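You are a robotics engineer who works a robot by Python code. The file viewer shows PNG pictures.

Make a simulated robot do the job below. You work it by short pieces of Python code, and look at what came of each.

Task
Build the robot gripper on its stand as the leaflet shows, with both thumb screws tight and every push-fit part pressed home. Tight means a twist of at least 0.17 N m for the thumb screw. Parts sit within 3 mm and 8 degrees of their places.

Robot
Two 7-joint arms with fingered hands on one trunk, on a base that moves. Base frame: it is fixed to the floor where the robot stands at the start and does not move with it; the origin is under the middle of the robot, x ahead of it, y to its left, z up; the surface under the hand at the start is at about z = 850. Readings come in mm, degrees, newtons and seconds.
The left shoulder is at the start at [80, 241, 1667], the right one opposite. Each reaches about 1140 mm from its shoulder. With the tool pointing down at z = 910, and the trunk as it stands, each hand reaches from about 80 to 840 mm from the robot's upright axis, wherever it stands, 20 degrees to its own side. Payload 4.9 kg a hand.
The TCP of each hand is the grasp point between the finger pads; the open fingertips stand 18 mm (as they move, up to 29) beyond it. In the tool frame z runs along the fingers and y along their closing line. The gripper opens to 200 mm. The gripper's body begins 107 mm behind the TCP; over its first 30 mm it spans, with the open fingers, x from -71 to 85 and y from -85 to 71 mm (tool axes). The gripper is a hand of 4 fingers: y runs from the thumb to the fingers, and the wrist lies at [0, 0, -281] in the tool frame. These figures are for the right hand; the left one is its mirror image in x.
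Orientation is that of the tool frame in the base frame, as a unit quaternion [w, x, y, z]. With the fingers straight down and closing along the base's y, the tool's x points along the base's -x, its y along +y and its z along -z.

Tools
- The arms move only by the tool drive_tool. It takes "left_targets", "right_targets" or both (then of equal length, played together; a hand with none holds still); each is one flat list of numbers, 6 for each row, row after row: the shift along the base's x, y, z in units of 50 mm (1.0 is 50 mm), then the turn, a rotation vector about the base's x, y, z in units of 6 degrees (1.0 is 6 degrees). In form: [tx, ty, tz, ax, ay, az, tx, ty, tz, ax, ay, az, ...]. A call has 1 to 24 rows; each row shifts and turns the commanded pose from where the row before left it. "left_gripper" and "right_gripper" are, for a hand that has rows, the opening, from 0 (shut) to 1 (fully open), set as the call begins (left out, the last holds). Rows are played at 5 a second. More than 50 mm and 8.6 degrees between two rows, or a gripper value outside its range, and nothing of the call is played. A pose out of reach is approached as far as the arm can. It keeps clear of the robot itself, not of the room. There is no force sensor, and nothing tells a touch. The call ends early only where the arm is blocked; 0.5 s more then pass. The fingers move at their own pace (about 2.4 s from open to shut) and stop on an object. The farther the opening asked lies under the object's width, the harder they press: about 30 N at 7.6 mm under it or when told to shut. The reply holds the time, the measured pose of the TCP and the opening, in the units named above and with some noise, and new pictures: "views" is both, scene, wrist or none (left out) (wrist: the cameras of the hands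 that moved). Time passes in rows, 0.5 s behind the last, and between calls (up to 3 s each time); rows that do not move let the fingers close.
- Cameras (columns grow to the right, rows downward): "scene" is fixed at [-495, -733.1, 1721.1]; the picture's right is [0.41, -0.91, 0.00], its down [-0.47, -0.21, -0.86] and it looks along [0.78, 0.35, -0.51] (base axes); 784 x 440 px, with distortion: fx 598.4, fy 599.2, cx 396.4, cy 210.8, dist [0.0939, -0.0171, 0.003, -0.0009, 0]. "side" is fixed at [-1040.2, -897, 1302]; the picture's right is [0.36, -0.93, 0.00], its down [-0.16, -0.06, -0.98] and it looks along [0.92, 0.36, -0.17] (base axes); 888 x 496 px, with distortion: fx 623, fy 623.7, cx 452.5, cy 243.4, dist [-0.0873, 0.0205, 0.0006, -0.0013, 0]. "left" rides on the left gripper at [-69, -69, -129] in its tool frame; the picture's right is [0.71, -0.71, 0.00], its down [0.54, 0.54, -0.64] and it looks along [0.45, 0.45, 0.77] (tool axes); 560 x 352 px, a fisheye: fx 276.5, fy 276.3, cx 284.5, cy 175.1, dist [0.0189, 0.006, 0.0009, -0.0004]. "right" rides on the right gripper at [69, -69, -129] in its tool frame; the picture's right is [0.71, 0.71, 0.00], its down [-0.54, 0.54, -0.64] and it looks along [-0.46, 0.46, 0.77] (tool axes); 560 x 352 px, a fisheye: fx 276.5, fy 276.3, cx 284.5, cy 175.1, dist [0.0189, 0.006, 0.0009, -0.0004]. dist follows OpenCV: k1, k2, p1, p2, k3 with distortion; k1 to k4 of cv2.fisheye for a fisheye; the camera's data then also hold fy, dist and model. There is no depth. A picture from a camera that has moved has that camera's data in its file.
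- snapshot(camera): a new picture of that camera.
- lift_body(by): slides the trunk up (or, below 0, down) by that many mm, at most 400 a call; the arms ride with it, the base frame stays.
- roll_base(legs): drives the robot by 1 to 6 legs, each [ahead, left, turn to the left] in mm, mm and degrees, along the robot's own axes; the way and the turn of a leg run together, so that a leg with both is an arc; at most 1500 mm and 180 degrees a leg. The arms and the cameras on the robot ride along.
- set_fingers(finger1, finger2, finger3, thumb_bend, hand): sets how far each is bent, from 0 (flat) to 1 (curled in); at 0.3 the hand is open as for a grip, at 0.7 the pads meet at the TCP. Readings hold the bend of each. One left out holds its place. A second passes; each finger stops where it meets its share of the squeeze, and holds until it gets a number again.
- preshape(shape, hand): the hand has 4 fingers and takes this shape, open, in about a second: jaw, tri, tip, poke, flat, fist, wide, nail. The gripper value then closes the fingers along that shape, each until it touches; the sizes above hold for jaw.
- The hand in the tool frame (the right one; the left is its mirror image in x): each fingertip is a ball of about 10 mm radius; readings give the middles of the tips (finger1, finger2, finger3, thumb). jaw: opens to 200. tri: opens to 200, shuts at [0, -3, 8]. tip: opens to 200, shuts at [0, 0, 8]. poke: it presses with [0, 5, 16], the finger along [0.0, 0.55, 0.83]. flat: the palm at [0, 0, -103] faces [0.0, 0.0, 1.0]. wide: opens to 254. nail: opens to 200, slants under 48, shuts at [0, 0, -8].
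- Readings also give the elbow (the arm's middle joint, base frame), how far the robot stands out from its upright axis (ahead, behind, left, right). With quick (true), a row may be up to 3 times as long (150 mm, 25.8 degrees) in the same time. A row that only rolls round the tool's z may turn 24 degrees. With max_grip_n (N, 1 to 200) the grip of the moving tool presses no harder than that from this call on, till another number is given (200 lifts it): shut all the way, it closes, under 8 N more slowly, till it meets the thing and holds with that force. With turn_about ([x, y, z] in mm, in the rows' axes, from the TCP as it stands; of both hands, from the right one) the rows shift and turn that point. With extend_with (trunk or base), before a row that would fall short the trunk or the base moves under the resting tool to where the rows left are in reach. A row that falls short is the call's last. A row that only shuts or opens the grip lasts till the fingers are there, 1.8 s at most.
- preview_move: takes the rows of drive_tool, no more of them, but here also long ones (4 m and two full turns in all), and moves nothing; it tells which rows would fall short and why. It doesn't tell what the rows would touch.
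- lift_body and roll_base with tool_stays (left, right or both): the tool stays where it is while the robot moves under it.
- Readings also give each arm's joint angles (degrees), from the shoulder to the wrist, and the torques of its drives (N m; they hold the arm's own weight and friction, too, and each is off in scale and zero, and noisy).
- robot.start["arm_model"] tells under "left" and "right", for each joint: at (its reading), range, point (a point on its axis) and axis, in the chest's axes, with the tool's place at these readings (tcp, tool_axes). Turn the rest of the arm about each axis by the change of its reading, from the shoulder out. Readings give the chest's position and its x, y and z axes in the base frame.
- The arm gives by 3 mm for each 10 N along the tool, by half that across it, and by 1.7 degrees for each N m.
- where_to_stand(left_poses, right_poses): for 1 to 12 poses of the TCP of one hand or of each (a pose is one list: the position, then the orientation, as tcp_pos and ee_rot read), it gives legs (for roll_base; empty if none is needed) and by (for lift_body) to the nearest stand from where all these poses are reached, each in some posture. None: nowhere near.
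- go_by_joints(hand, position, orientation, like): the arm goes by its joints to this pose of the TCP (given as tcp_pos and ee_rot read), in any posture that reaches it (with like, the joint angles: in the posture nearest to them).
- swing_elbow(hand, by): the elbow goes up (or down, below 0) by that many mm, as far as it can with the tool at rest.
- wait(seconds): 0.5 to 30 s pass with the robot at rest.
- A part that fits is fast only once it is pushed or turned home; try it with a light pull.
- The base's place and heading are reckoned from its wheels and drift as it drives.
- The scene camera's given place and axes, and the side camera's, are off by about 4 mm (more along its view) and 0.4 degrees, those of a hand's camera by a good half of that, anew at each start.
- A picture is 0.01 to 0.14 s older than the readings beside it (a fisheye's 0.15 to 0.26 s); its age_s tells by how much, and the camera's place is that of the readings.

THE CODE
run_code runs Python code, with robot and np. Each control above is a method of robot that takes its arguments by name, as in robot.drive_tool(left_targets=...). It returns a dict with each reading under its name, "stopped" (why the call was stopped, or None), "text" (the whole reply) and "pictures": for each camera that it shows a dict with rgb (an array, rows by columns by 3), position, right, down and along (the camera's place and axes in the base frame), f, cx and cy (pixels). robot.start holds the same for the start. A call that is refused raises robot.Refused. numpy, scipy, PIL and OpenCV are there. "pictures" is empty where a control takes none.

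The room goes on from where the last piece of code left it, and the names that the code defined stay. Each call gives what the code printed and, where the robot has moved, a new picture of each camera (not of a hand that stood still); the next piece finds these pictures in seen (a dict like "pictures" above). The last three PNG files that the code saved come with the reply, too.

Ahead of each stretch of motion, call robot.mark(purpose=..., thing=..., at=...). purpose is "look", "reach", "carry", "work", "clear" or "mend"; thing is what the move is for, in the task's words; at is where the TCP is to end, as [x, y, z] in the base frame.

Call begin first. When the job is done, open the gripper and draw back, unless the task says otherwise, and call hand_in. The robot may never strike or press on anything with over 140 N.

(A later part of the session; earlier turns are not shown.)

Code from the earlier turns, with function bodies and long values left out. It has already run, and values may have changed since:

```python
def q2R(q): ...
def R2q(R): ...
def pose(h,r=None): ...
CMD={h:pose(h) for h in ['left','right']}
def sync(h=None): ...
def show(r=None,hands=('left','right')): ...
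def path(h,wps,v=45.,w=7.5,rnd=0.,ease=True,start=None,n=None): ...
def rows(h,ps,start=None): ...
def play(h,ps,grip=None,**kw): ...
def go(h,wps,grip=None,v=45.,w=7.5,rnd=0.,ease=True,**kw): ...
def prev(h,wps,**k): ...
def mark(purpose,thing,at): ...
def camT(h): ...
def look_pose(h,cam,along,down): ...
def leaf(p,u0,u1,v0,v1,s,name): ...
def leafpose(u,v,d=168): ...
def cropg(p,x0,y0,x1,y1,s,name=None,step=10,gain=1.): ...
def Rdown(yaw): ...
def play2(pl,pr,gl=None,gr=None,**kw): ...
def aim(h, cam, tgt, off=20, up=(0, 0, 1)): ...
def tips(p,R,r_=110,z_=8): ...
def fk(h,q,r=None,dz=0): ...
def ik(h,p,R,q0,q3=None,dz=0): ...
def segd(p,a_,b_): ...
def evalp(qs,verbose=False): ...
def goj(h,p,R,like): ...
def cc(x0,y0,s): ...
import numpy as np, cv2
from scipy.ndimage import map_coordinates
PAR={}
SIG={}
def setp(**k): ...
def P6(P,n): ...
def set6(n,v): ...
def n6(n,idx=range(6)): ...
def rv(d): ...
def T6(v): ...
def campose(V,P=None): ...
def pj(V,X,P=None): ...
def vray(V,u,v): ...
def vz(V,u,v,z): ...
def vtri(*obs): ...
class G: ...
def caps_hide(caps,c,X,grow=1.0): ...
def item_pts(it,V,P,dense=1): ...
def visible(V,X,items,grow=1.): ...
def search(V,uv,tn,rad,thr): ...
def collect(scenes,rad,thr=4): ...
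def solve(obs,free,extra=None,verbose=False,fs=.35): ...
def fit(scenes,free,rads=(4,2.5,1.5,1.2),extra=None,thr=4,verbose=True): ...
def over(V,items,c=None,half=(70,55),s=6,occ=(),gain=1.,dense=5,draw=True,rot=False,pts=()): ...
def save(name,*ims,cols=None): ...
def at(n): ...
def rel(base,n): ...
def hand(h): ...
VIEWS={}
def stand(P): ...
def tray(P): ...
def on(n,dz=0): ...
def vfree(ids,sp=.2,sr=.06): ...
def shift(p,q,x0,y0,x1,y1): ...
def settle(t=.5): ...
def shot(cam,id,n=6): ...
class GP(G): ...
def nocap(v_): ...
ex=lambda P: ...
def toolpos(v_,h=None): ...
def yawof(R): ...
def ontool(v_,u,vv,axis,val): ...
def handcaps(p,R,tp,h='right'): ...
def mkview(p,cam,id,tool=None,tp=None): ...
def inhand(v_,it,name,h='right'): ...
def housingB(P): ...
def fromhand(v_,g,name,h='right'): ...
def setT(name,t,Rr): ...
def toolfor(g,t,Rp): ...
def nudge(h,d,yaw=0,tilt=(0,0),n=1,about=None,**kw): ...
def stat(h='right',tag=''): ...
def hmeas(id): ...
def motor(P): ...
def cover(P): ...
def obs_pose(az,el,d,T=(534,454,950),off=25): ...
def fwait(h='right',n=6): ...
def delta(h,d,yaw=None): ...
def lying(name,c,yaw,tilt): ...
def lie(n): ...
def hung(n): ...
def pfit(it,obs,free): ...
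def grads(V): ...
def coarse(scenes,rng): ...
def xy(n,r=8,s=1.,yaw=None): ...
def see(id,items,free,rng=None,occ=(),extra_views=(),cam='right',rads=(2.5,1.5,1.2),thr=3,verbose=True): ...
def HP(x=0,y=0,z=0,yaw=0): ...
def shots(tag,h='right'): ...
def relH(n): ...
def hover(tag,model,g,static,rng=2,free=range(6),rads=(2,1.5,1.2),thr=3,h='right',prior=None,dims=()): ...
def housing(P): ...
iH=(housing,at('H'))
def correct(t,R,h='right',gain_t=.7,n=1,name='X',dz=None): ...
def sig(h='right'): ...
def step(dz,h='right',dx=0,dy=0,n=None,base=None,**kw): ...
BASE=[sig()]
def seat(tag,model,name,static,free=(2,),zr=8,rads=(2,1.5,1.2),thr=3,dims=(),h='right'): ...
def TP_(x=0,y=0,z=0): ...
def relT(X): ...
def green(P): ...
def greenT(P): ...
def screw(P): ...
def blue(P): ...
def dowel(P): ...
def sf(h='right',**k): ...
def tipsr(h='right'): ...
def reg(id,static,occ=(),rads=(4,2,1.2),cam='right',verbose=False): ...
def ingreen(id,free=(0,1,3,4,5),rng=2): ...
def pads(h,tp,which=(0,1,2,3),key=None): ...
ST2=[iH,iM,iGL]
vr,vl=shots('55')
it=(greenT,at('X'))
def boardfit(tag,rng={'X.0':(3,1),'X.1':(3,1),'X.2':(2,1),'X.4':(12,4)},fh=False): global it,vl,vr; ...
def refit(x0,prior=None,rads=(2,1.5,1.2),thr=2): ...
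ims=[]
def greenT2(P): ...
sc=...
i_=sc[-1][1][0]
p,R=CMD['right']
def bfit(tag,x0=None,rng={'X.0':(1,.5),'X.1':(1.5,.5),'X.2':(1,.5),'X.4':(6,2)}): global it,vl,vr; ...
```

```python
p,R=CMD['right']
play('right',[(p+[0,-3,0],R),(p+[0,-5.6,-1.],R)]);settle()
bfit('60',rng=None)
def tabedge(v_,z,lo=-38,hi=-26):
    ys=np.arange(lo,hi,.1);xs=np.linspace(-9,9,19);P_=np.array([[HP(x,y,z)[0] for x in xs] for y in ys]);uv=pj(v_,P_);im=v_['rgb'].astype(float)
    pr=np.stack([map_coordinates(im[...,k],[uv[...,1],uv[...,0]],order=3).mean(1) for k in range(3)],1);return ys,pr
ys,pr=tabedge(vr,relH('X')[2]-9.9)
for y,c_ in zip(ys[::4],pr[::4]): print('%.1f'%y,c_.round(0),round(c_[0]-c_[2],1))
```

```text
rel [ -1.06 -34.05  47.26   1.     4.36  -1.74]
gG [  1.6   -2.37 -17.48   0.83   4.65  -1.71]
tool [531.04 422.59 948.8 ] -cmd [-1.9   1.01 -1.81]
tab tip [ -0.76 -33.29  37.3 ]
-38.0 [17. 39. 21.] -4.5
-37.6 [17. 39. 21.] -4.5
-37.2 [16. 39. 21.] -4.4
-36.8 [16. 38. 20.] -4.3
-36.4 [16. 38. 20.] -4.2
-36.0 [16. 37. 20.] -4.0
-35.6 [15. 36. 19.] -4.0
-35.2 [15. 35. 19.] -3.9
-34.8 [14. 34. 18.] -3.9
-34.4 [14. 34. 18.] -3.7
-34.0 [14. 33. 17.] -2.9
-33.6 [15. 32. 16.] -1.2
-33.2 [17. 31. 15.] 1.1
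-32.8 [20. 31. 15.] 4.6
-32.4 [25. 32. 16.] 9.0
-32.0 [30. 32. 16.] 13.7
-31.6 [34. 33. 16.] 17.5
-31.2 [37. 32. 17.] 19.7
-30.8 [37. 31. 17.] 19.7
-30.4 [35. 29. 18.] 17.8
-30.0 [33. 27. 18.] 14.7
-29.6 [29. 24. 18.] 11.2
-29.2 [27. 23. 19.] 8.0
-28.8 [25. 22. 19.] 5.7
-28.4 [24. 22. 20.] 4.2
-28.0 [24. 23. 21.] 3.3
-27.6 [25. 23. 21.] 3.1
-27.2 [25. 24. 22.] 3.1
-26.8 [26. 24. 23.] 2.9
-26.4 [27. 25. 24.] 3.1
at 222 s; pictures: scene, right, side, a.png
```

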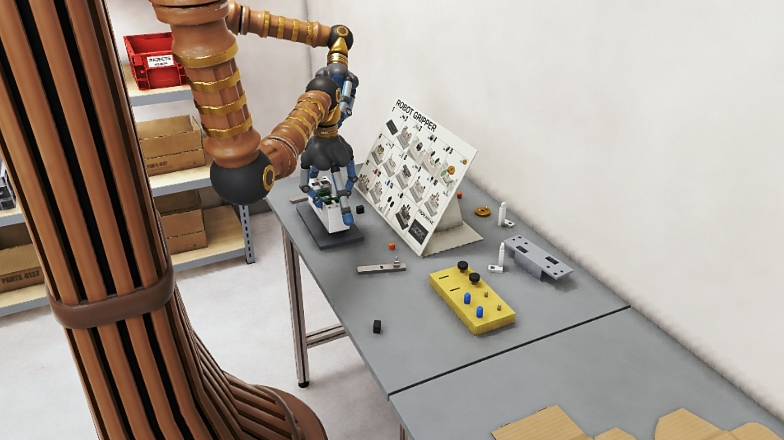

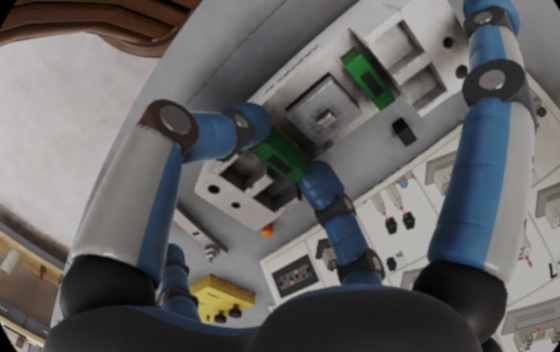

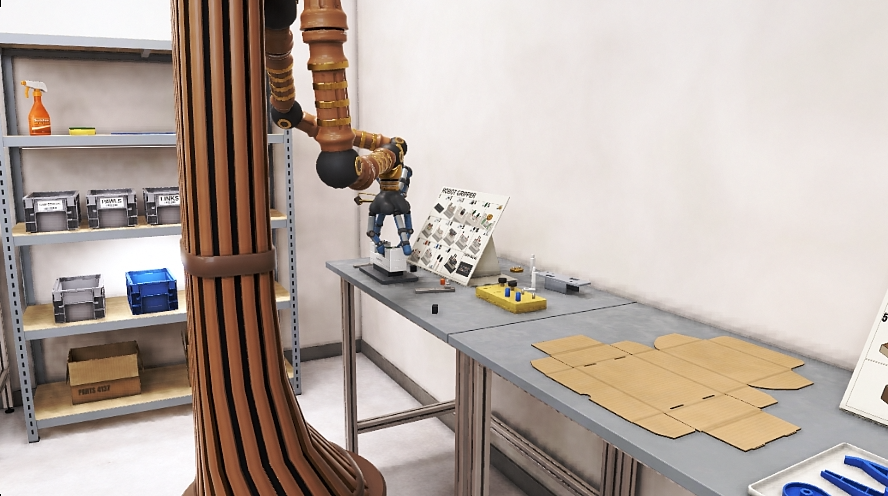

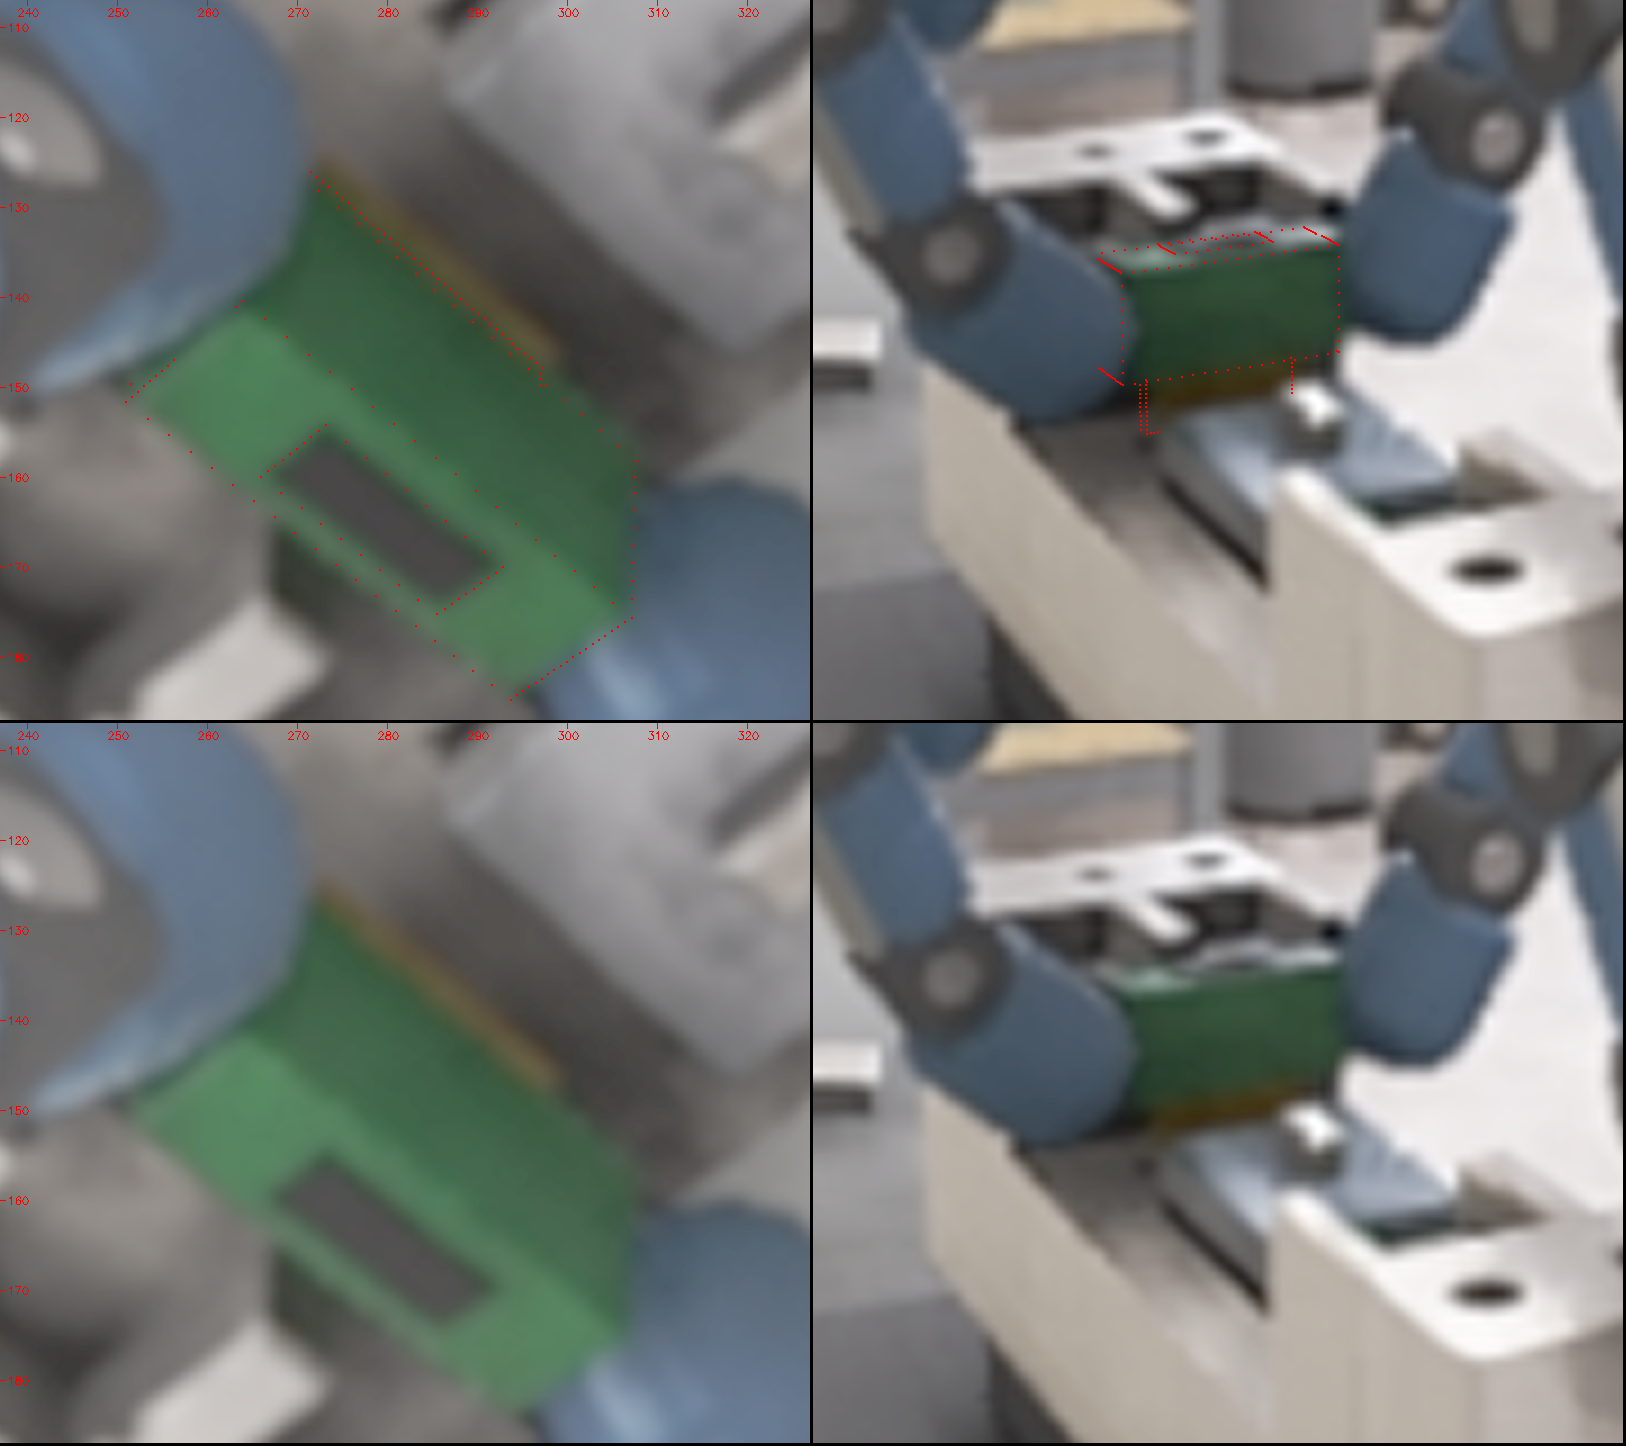

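```python
ims=[]
for k in['R33','R34','R35','R36','R37','R38','R48','R49','R50','R53','R58','R60']:
    im=over(VIEWS[k],[],c=np.array([283,150]),half=(40,40),s=5,gain=2,draw=False);cv2.putText(im,k,(330,390),0,.7,(255,255,0),2);ims.append(im)
save('a.png',*ims,cols=4)
ims=[]
for k in['L36','L37','L38','L39','L51','L53','L58','L60']:
    v_=VIEWS[k];im=over(v_,[],c=HP(0,34 if k<'L5' else -34,48)[0],half=(28,28),s=7,gain=2,draw=False,rot=True);cv2.putText(im,k,(330,380),0,.7,(255,255,0),2);ims.append(im)
save('b.png',*ims,cols=4)
for k in['R36','R38','R45']:
    ys,pr=tabedge(VIEWS[k],35.3,-38,-30);print(k,' '.join('%.1f:%d'%(y,c_.mean()) for y,c_ in zip(ys[::4],pr[::4])))
```

```text
R36 -38.0:46 -37.6:45 -37.2:44 -36.8:40 -36.4:34 -36.0:30 -35.6:34 -35.2:42 -34.8:49 -34.4:51 -34.0:50 -33.6:48 -33.2:45 -32.8:45 -32.4:48 -32.0:51 -31.6:53 -31.2:52 -30.8:52 -30.4:52
R38 -38.0:49 -37.6:49 -37.2:48 -36.8:44 -36.4:38 -36.0:33 -35.6:36 -35.2:44 -34.8:51 -34.4:54 -34.0:52 -33.6:49 -33.2:46 -32.8:47 -32.4:51 -32.0:55 -31.6:57 -31.2:58 -30.8:58 -30.4:57
R45 -38.0:135 -37.6:135 -37.2:134 -36.8:130 -36.4:122 -36.0:109 -35.6:93 -35.2:77 -34.8:64 -34.4:58 -34.0:56 -33.6:58 -33.2:62 -32.8:71 -32.4:84 -32.0:99 -31.6:112 -31.2:122 -30.8:128 -30.4:130
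at 222 s; pictures: a.png, b.png
```

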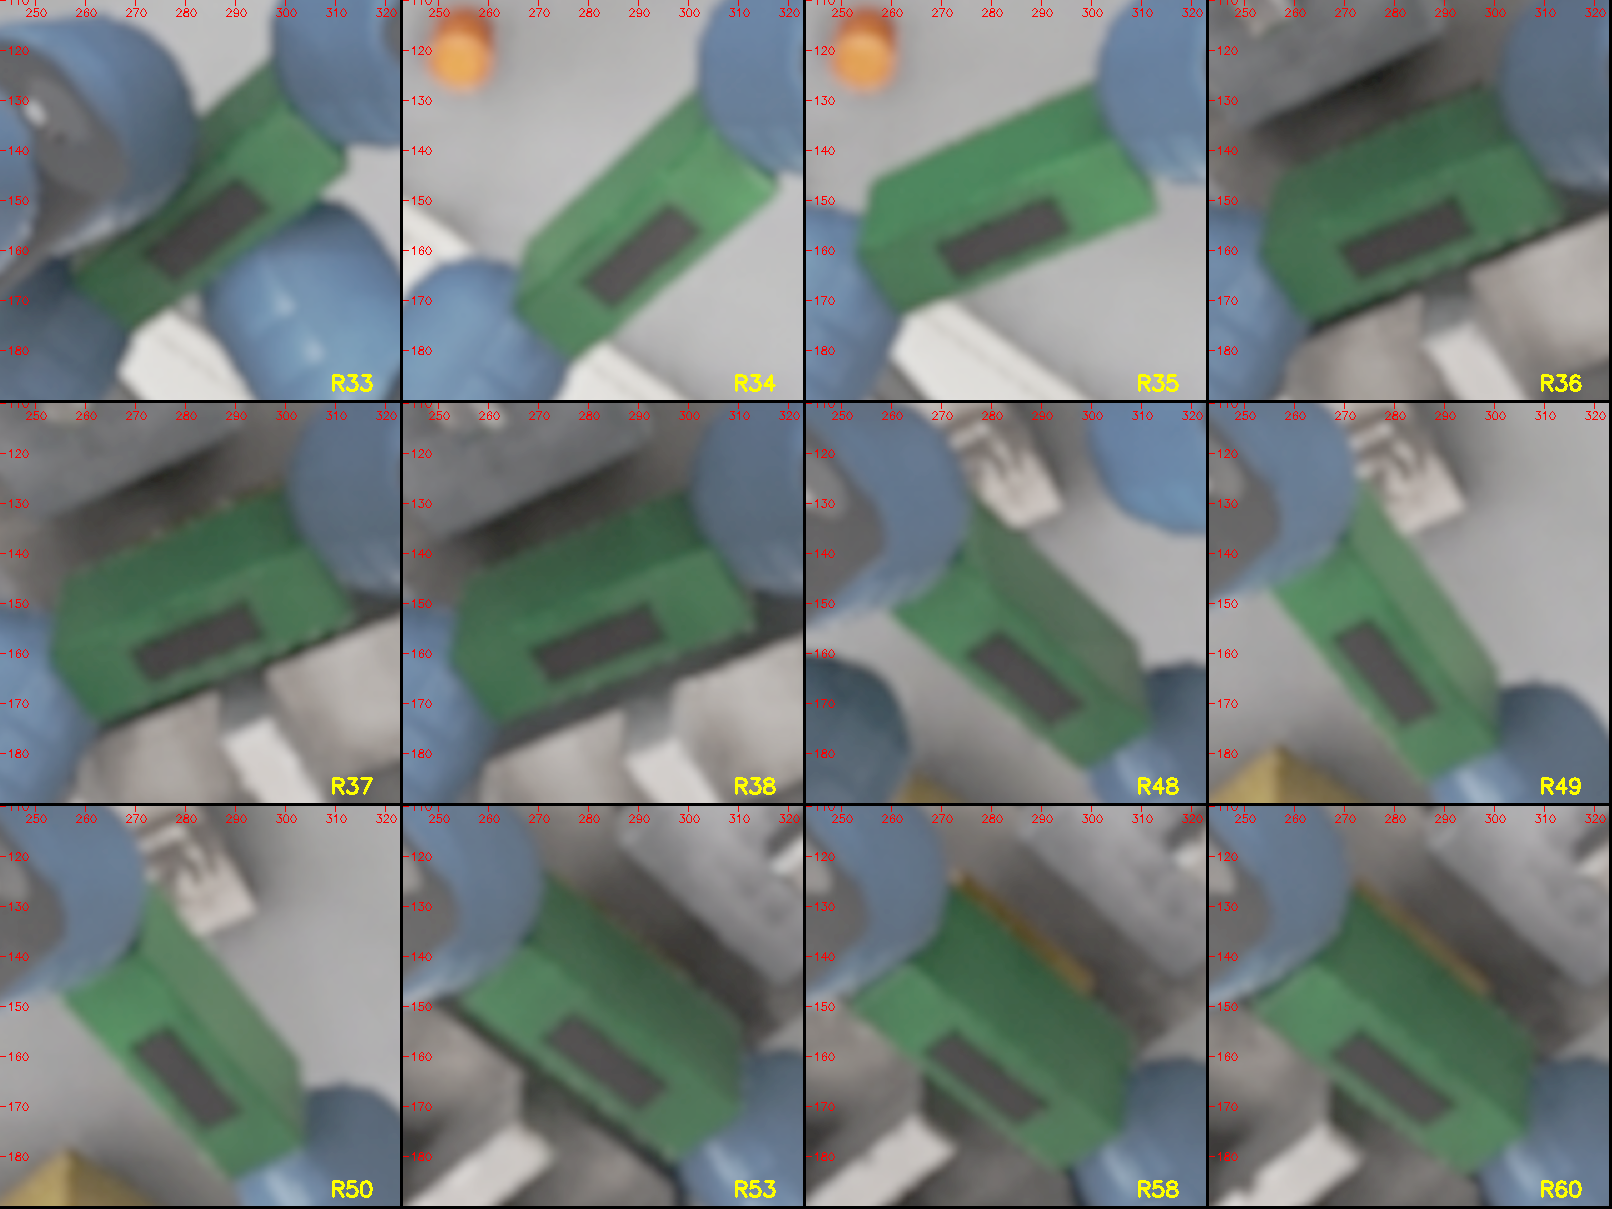

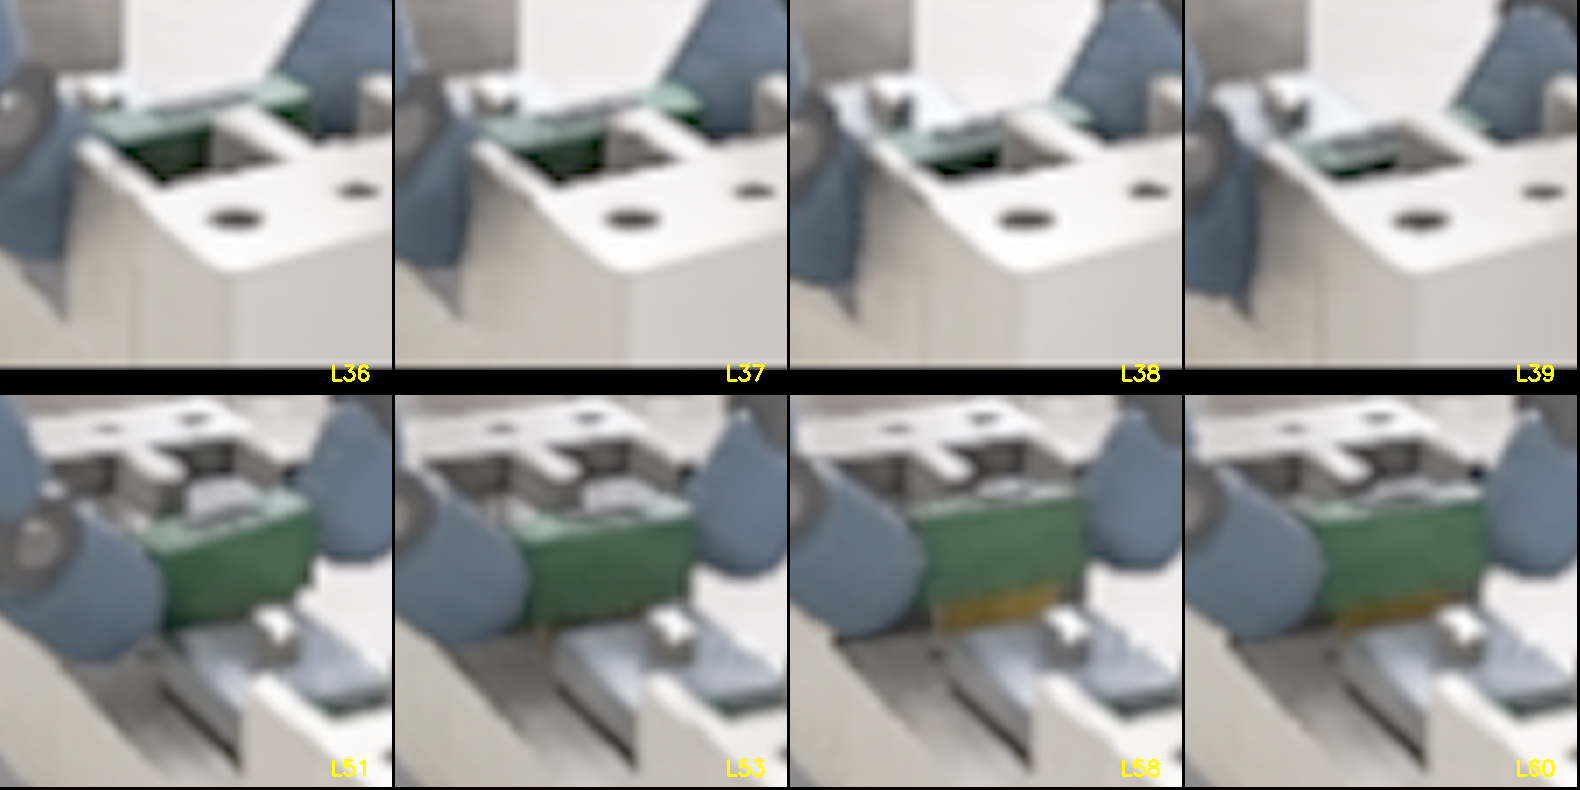

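```python
setp(gtw=1.45)
p,R=CMD['right']
play('right',[(p+[1.,-2.0,0],R)]);settle()
set6('gG',[1.6,-1.7,-17.3,.8,8.5,-1.7]);bfit('61',rng=None)
ys,pr=tabedge(vr,relH('X')[2]-9.9);c_=pr[:,0]-pr[:,2];print('band peak',ys[c_.argmax()],c_.max())
for k,z in [('R60',37.4),('R58',38.5),('R55',35.8)]:
    ys,pr=tabedge(VIEWS[k],z,-38,-24);c_=pr[:,0]-pr[:,2];m=c_>c_.max()/2;print(k,'band peak',ys[c_.argmax()],c_.max(),ys[m][[0,-1]])
v_=vl;save('b.png',over(v_,[],c=HP(12,-34,38)[0],half=(20,20),s=18,gain=2.2,draw=False,rot=True,pts=[HP(12.1,-33.9+b_,35.3)[0] for b_ in(-1.75,1.75)]+[HP(11.8,-33.9+b_,37.3)[0] for b_ in(-1.5,1.5)]+[HP(11.8,-33.9+b_,43)[0] for b_ in(-1.5,1.5)]))
```

```text
rel [  0.13 -35.05  48.25   0.22   6.72  -0.94]
gG [  1.16  -1.35 -17.11   0.03   6.95  -0.9 ]
tool [532.64 420.53 949.42] -cmd [-1.3   0.95 -1.2 ]
tab tip [  0.29 -33.88  38.32]
band peak -32.89999999999993 19.593501490988412
R60 band peak -30.9999999999999 19.931147730802344 [-32.3 -29.5]
R58 band peak -29.999999999999886 23.74855903079175 [-31.5 -28.5]
R55 band peak -32.39999999999992 31.2789607609134 [-34.3 -30.5]
at 223 s; pictures: scene, side, a.png, b.png
```

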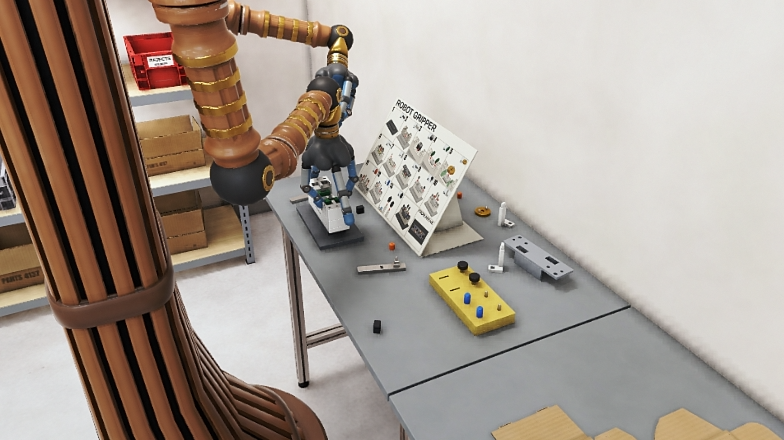

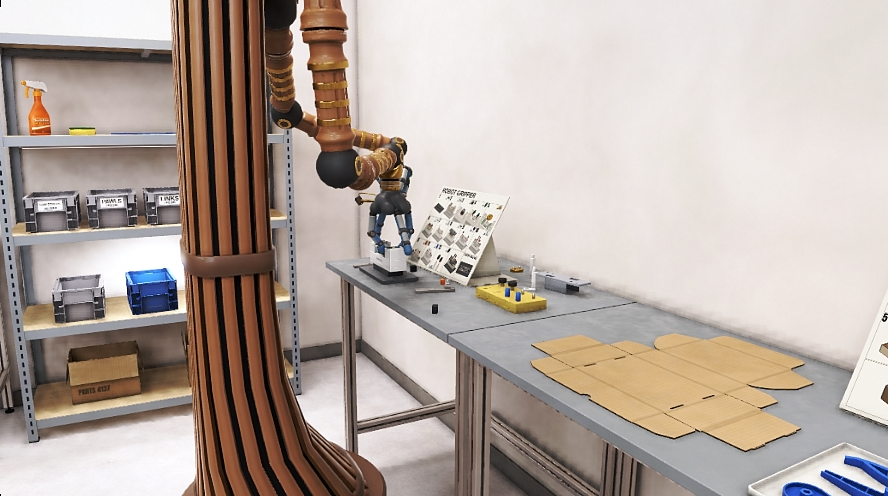

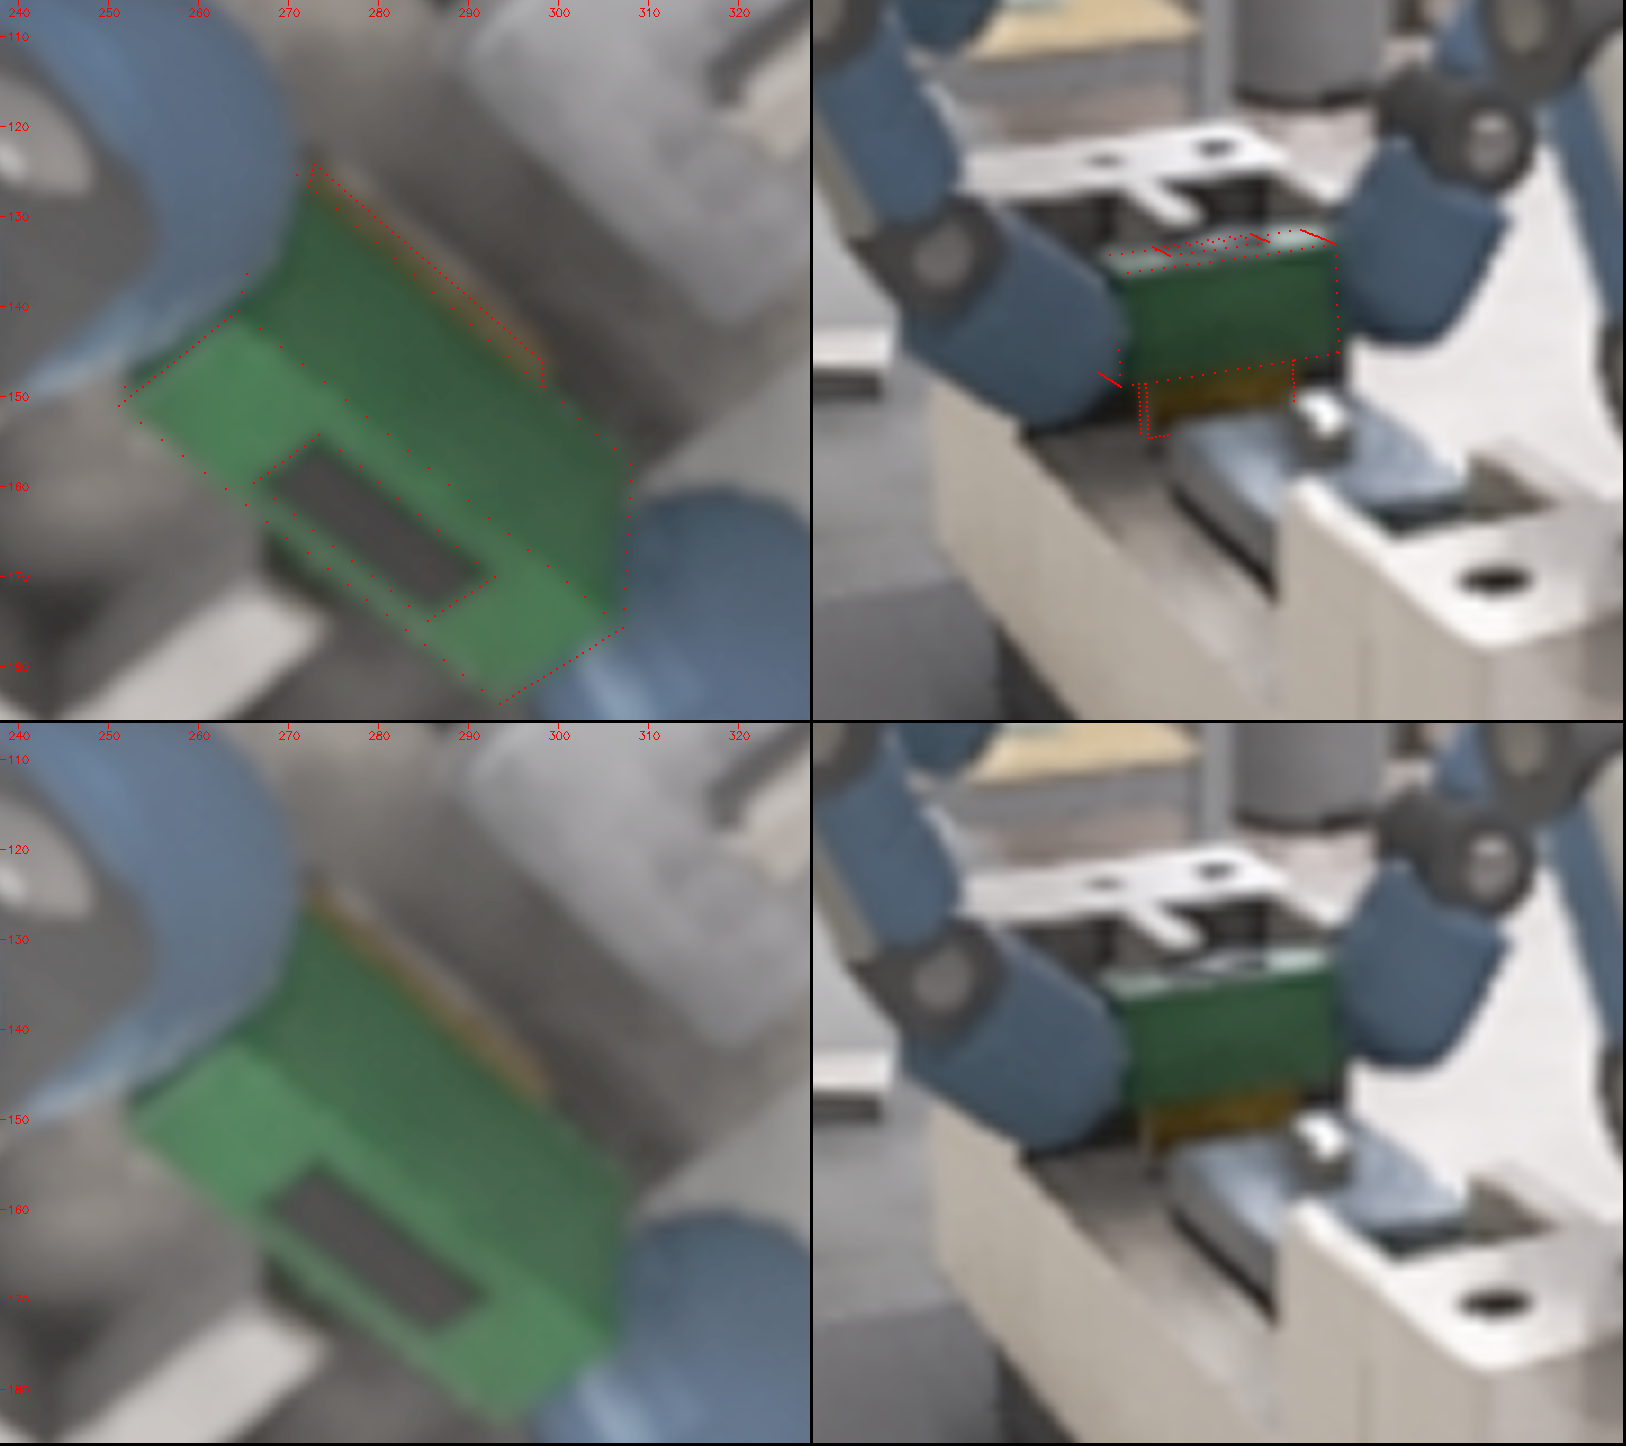

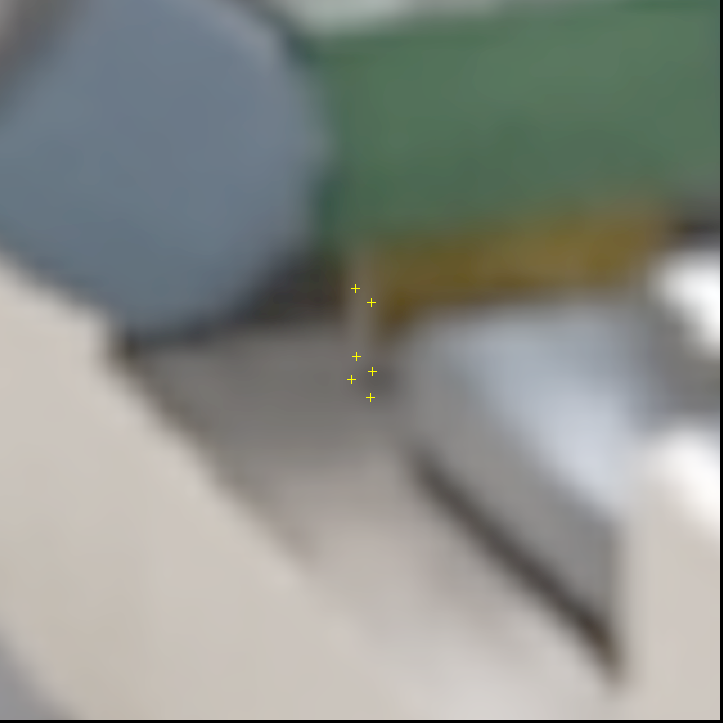

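```python
mark('carry','green board',CMD['right'][0]+[0,2,-12])
BASE[0]=sig();step(-6,dy=-.2,n=3);settle();tipsr()
bfit('62',rng={'X.1':(1.5,.5),'X.2':(3,.5),'X.4':(6,2)})
```

```text
cmdz 944.6 z 946.6 yield 1.2 F 1.5 gap 30.2 xyerr [-0.26  2.19] tips [ 0.3 27.3  8.1] [  0.  -23.3  10.1]
[[134.9, 0.8, -4.2], [0.3, 27.3, 8.1], [-135.6, 0.3, -4.4], [0.0, -23.3, 10.1]] [0.13, 0.63, 0.12, 0.65] 30.2
rel [  0.72 -34.29  45.49   0.08   8.36   0.31]
gG [  0.36  -0.67 -15.9   -0.1    8.52   0.34]
tool [534.03 420.58 945.46] -cmd [0.09 1.2  0.85]
tab tip [  0.67 -32.84  35.6 ]
at 224 s; pictures: scene, right, side, a.png
```

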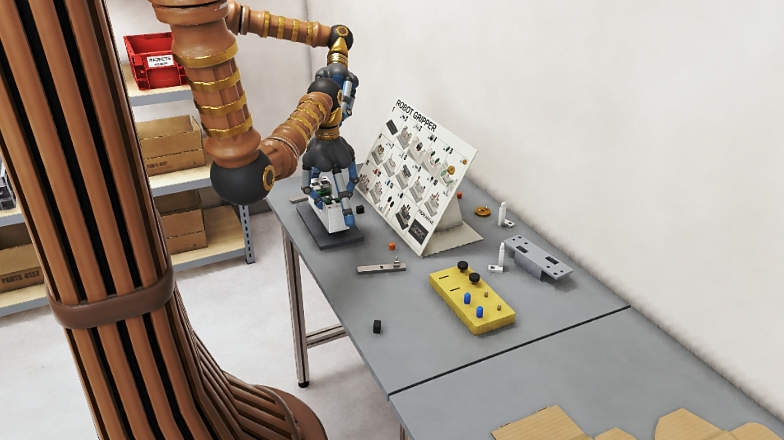

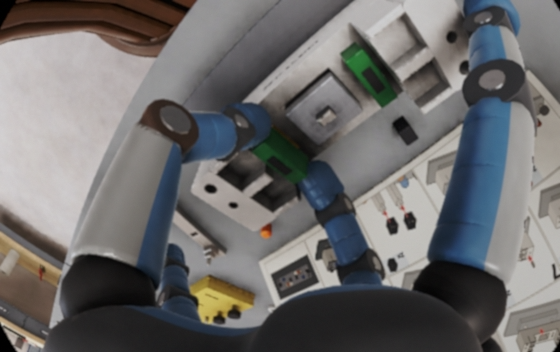

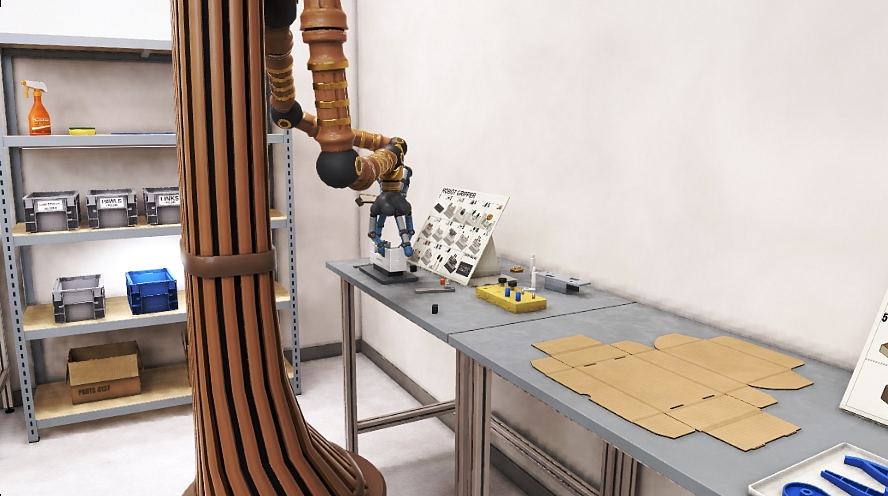

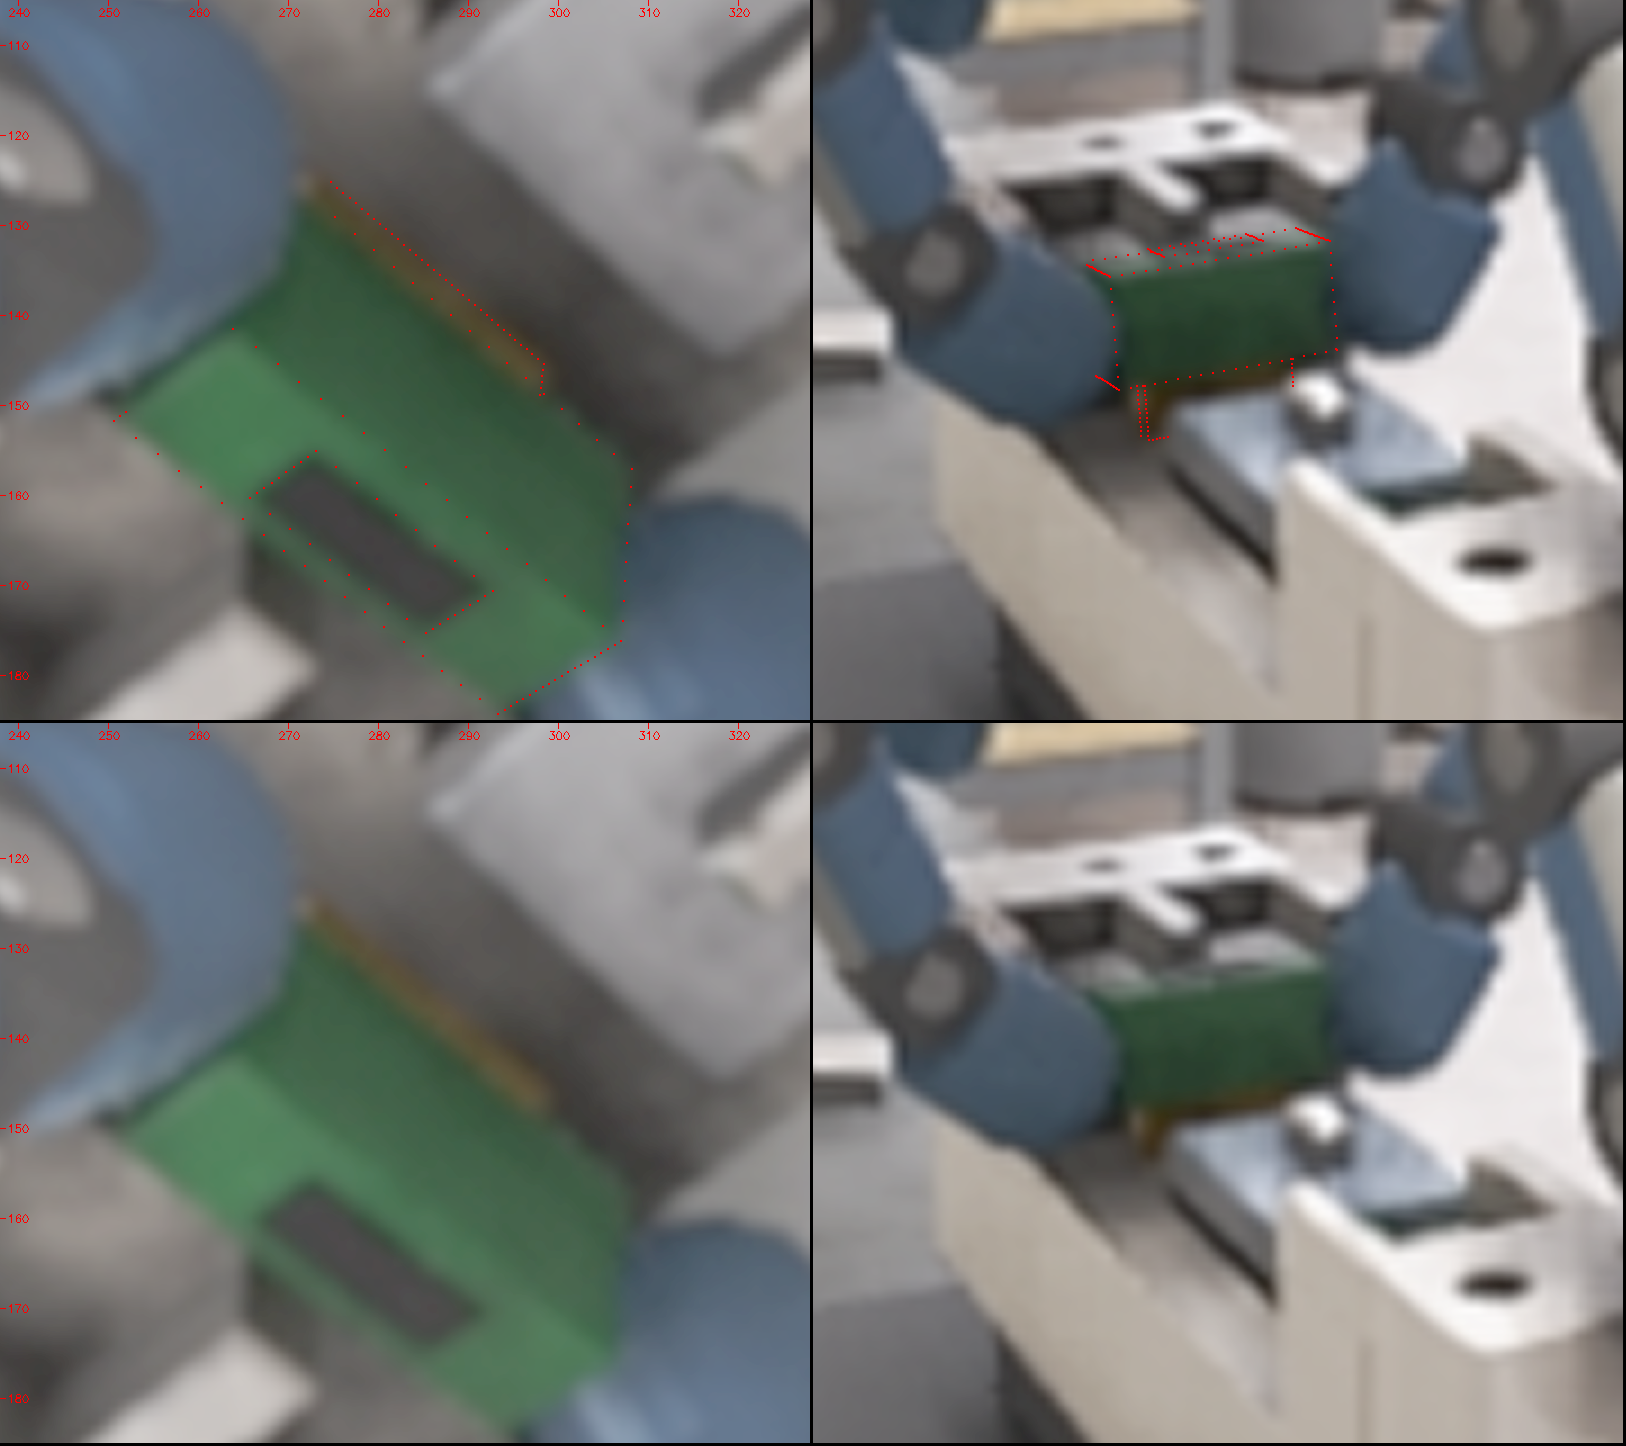

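```python
ys,pr=tabedge(vr,35.6);c_=pr[:,0]-pr[:,2];m=c_>c_.max()/2;print('band peak',ys[c_.argmax()],c_.max(),ys[m][[0,-1]])
def tabends(v_,y,z):
    xs=np.arange(-18,18,.1);P_=np.array([[HP(x,y+d,z)[0] for d in(-.5,0,.5)] for x in xs]);uv=pj(v_,P_);im=v_['rgb'].astype(float)
    pr=np.stack([map_coordinates(im[...,k],[uv[...,1],uv[...,0]],order=3).mean(1) for k in range(3)],1);return xs,pr
xs,pr=tabends(vr,ys[c_.argmax()],35.6);print(' '.join('%.0f:%.0f'%(x,c_[0]-c_[2]) for x,c_ in zip(xs[::10],pr[::10])))
for k in['R45','R36','R38']:
    xs,pr=tabends(VIEWS[k],-33.9,35.3);print(k,' '.join('%.1f:%.0f'%(x,c_.mean()) for x,c_ in zip(xs[::5],pr[::5]) if 9<abs(x)<15))
save('b.png',over(vl,[],c=HP(12,-34,38)[0],half=(20,20),s=18,gain=2.2,draw=False,rot=True,pts=[HP(12.1,-33.9+b_,35.3)[0] for b_ in(-1.75,1.75)]),over(vr,[],c=HP(0,-34,38)[0],half=(25,20),s=18,gain=2.2,draw=False,pts=[HP(a_,-33.9+b_,35.3)[0] for b_ in(-1.75,1.75) for a_ in(-12.1,12.1)]))
```

```text
band peak -32.49999999999992 19.118904042315854 [-33.8 -31. ]
-18:-32 -17:-31 -16:-30 -15:-28 -14:-25 -13:-19 -12:-9 -11:6 -10:15 -9:17 -8:17 -7:18 -6:18 -5:18 -4:17 -3:17 -2:18 -1:18 0:18 1:18 2:19 3:19 4:19 5:18 6:18 7:18 8:19 9:20 10:20 11:21 12:21 13:17 14:10 15:5 16:2 17:1
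R45 -15.0:145 -14.5:144 -14.0:143 -13.5:139 -13.0:130 -12.5:115 -12.0:95 -11.5:76 -11.0:63 -10.5:58 -10.0:56 -9.5:57 9.0:39 9.5:38 10.0:38 10.5:40 11.0:47 11.5:63 12.0:85 12.5:107 13.0:125 13.5:137 14.0:144 14.5:146
R36 -15.0:71 -14.5:69 -14.0:68 -13.5:65 -13.0:61 -12.5:55 -12.0:51 -11.5:49 -11.0:50 -10.5:50 -10.0:50 -9.5:51 9.0:36 9.5:33 10.0:30 10.5:26 11.0:25 11.5:29 12.0:41 12.5:54 13.0:62 13.5:64 14.0:64 14.5:63
R38 -15.0:80 -14.5:77 -14.0:75 -13.5:72 -13.0:67 -12.5:60 -12.0:54 -11.5:52 -11.0:52 -10.5:52 -10.0:53 -9.5:53 9.0:38 9.5:36 10.0:32 10.5:29 11.0:26 11.5:30 12.0:42 12.5:54 13.0:62 13.5:65 14.0:65 14.5:65
at 224 s; pictures: b.png
```

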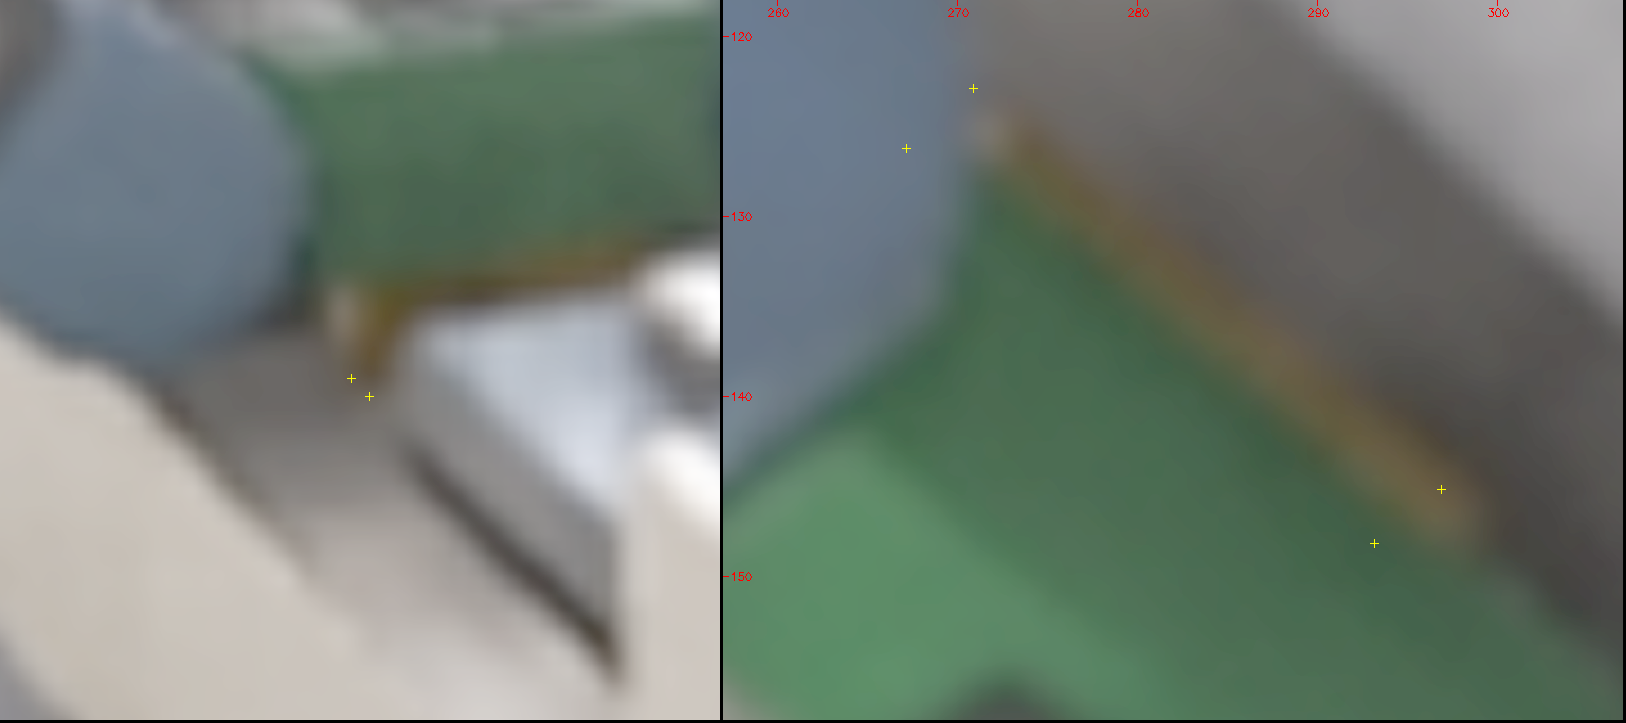

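```python
p,R=CMD['right'];d=np.array([-.8,-1.,0])
play('right',[(p+[0,0,4.],R),(p+d+[0,0,4.5],R),(p+d+[0,0,2],R),(p+d+[0,0,0],R),(p+d+[0,0,-1.5],R)]);settle();tipsr();stat()
bfit('63',rng={'X.1':(1.5,.5),'X.2':(3,.5),'X.4':(6,2)})
ys,pr=tabedge(vr,35.6);c_=pr[:,0]-pr[:,2];m=c_>c_.max()/2;print('band peak',ys[c_.argmax()],c_.max(),ys[m][[0,-1]])
```

```text
[[135.8, 0.7, -5.5], [0.3, 27.3, 8.1], [-135.6, 0.3, -4.4], [0.0, -23.3, 10.1]] [0.12, 0.63, 0.12, 0.65] 30.2
 t 226.0 cmd [533.14 418.38 943.11] err [-0.63  1.94  1.79] rot [-0.3 -0.   0. ] gap 30.2 tq [ 0.72 14.11  2.73  6.42 -0.34 -0.7  -0.32]
rel [ -0.23 -35.66  43.4    0.49   9.27  -0.44]
gG [  1.03  -0.6  -16.24   0.38   9.3   -0.35]
tool [532.39 419.13 943.71] -cmd [-0.75  0.74  0.59]
tab tip [ -0.15 -34.04  33.53]
band peak -32.99999999999993 18.81844816347568 [-34.2 -31.5]
at 226 s; pictures: scene, side, a.png
```

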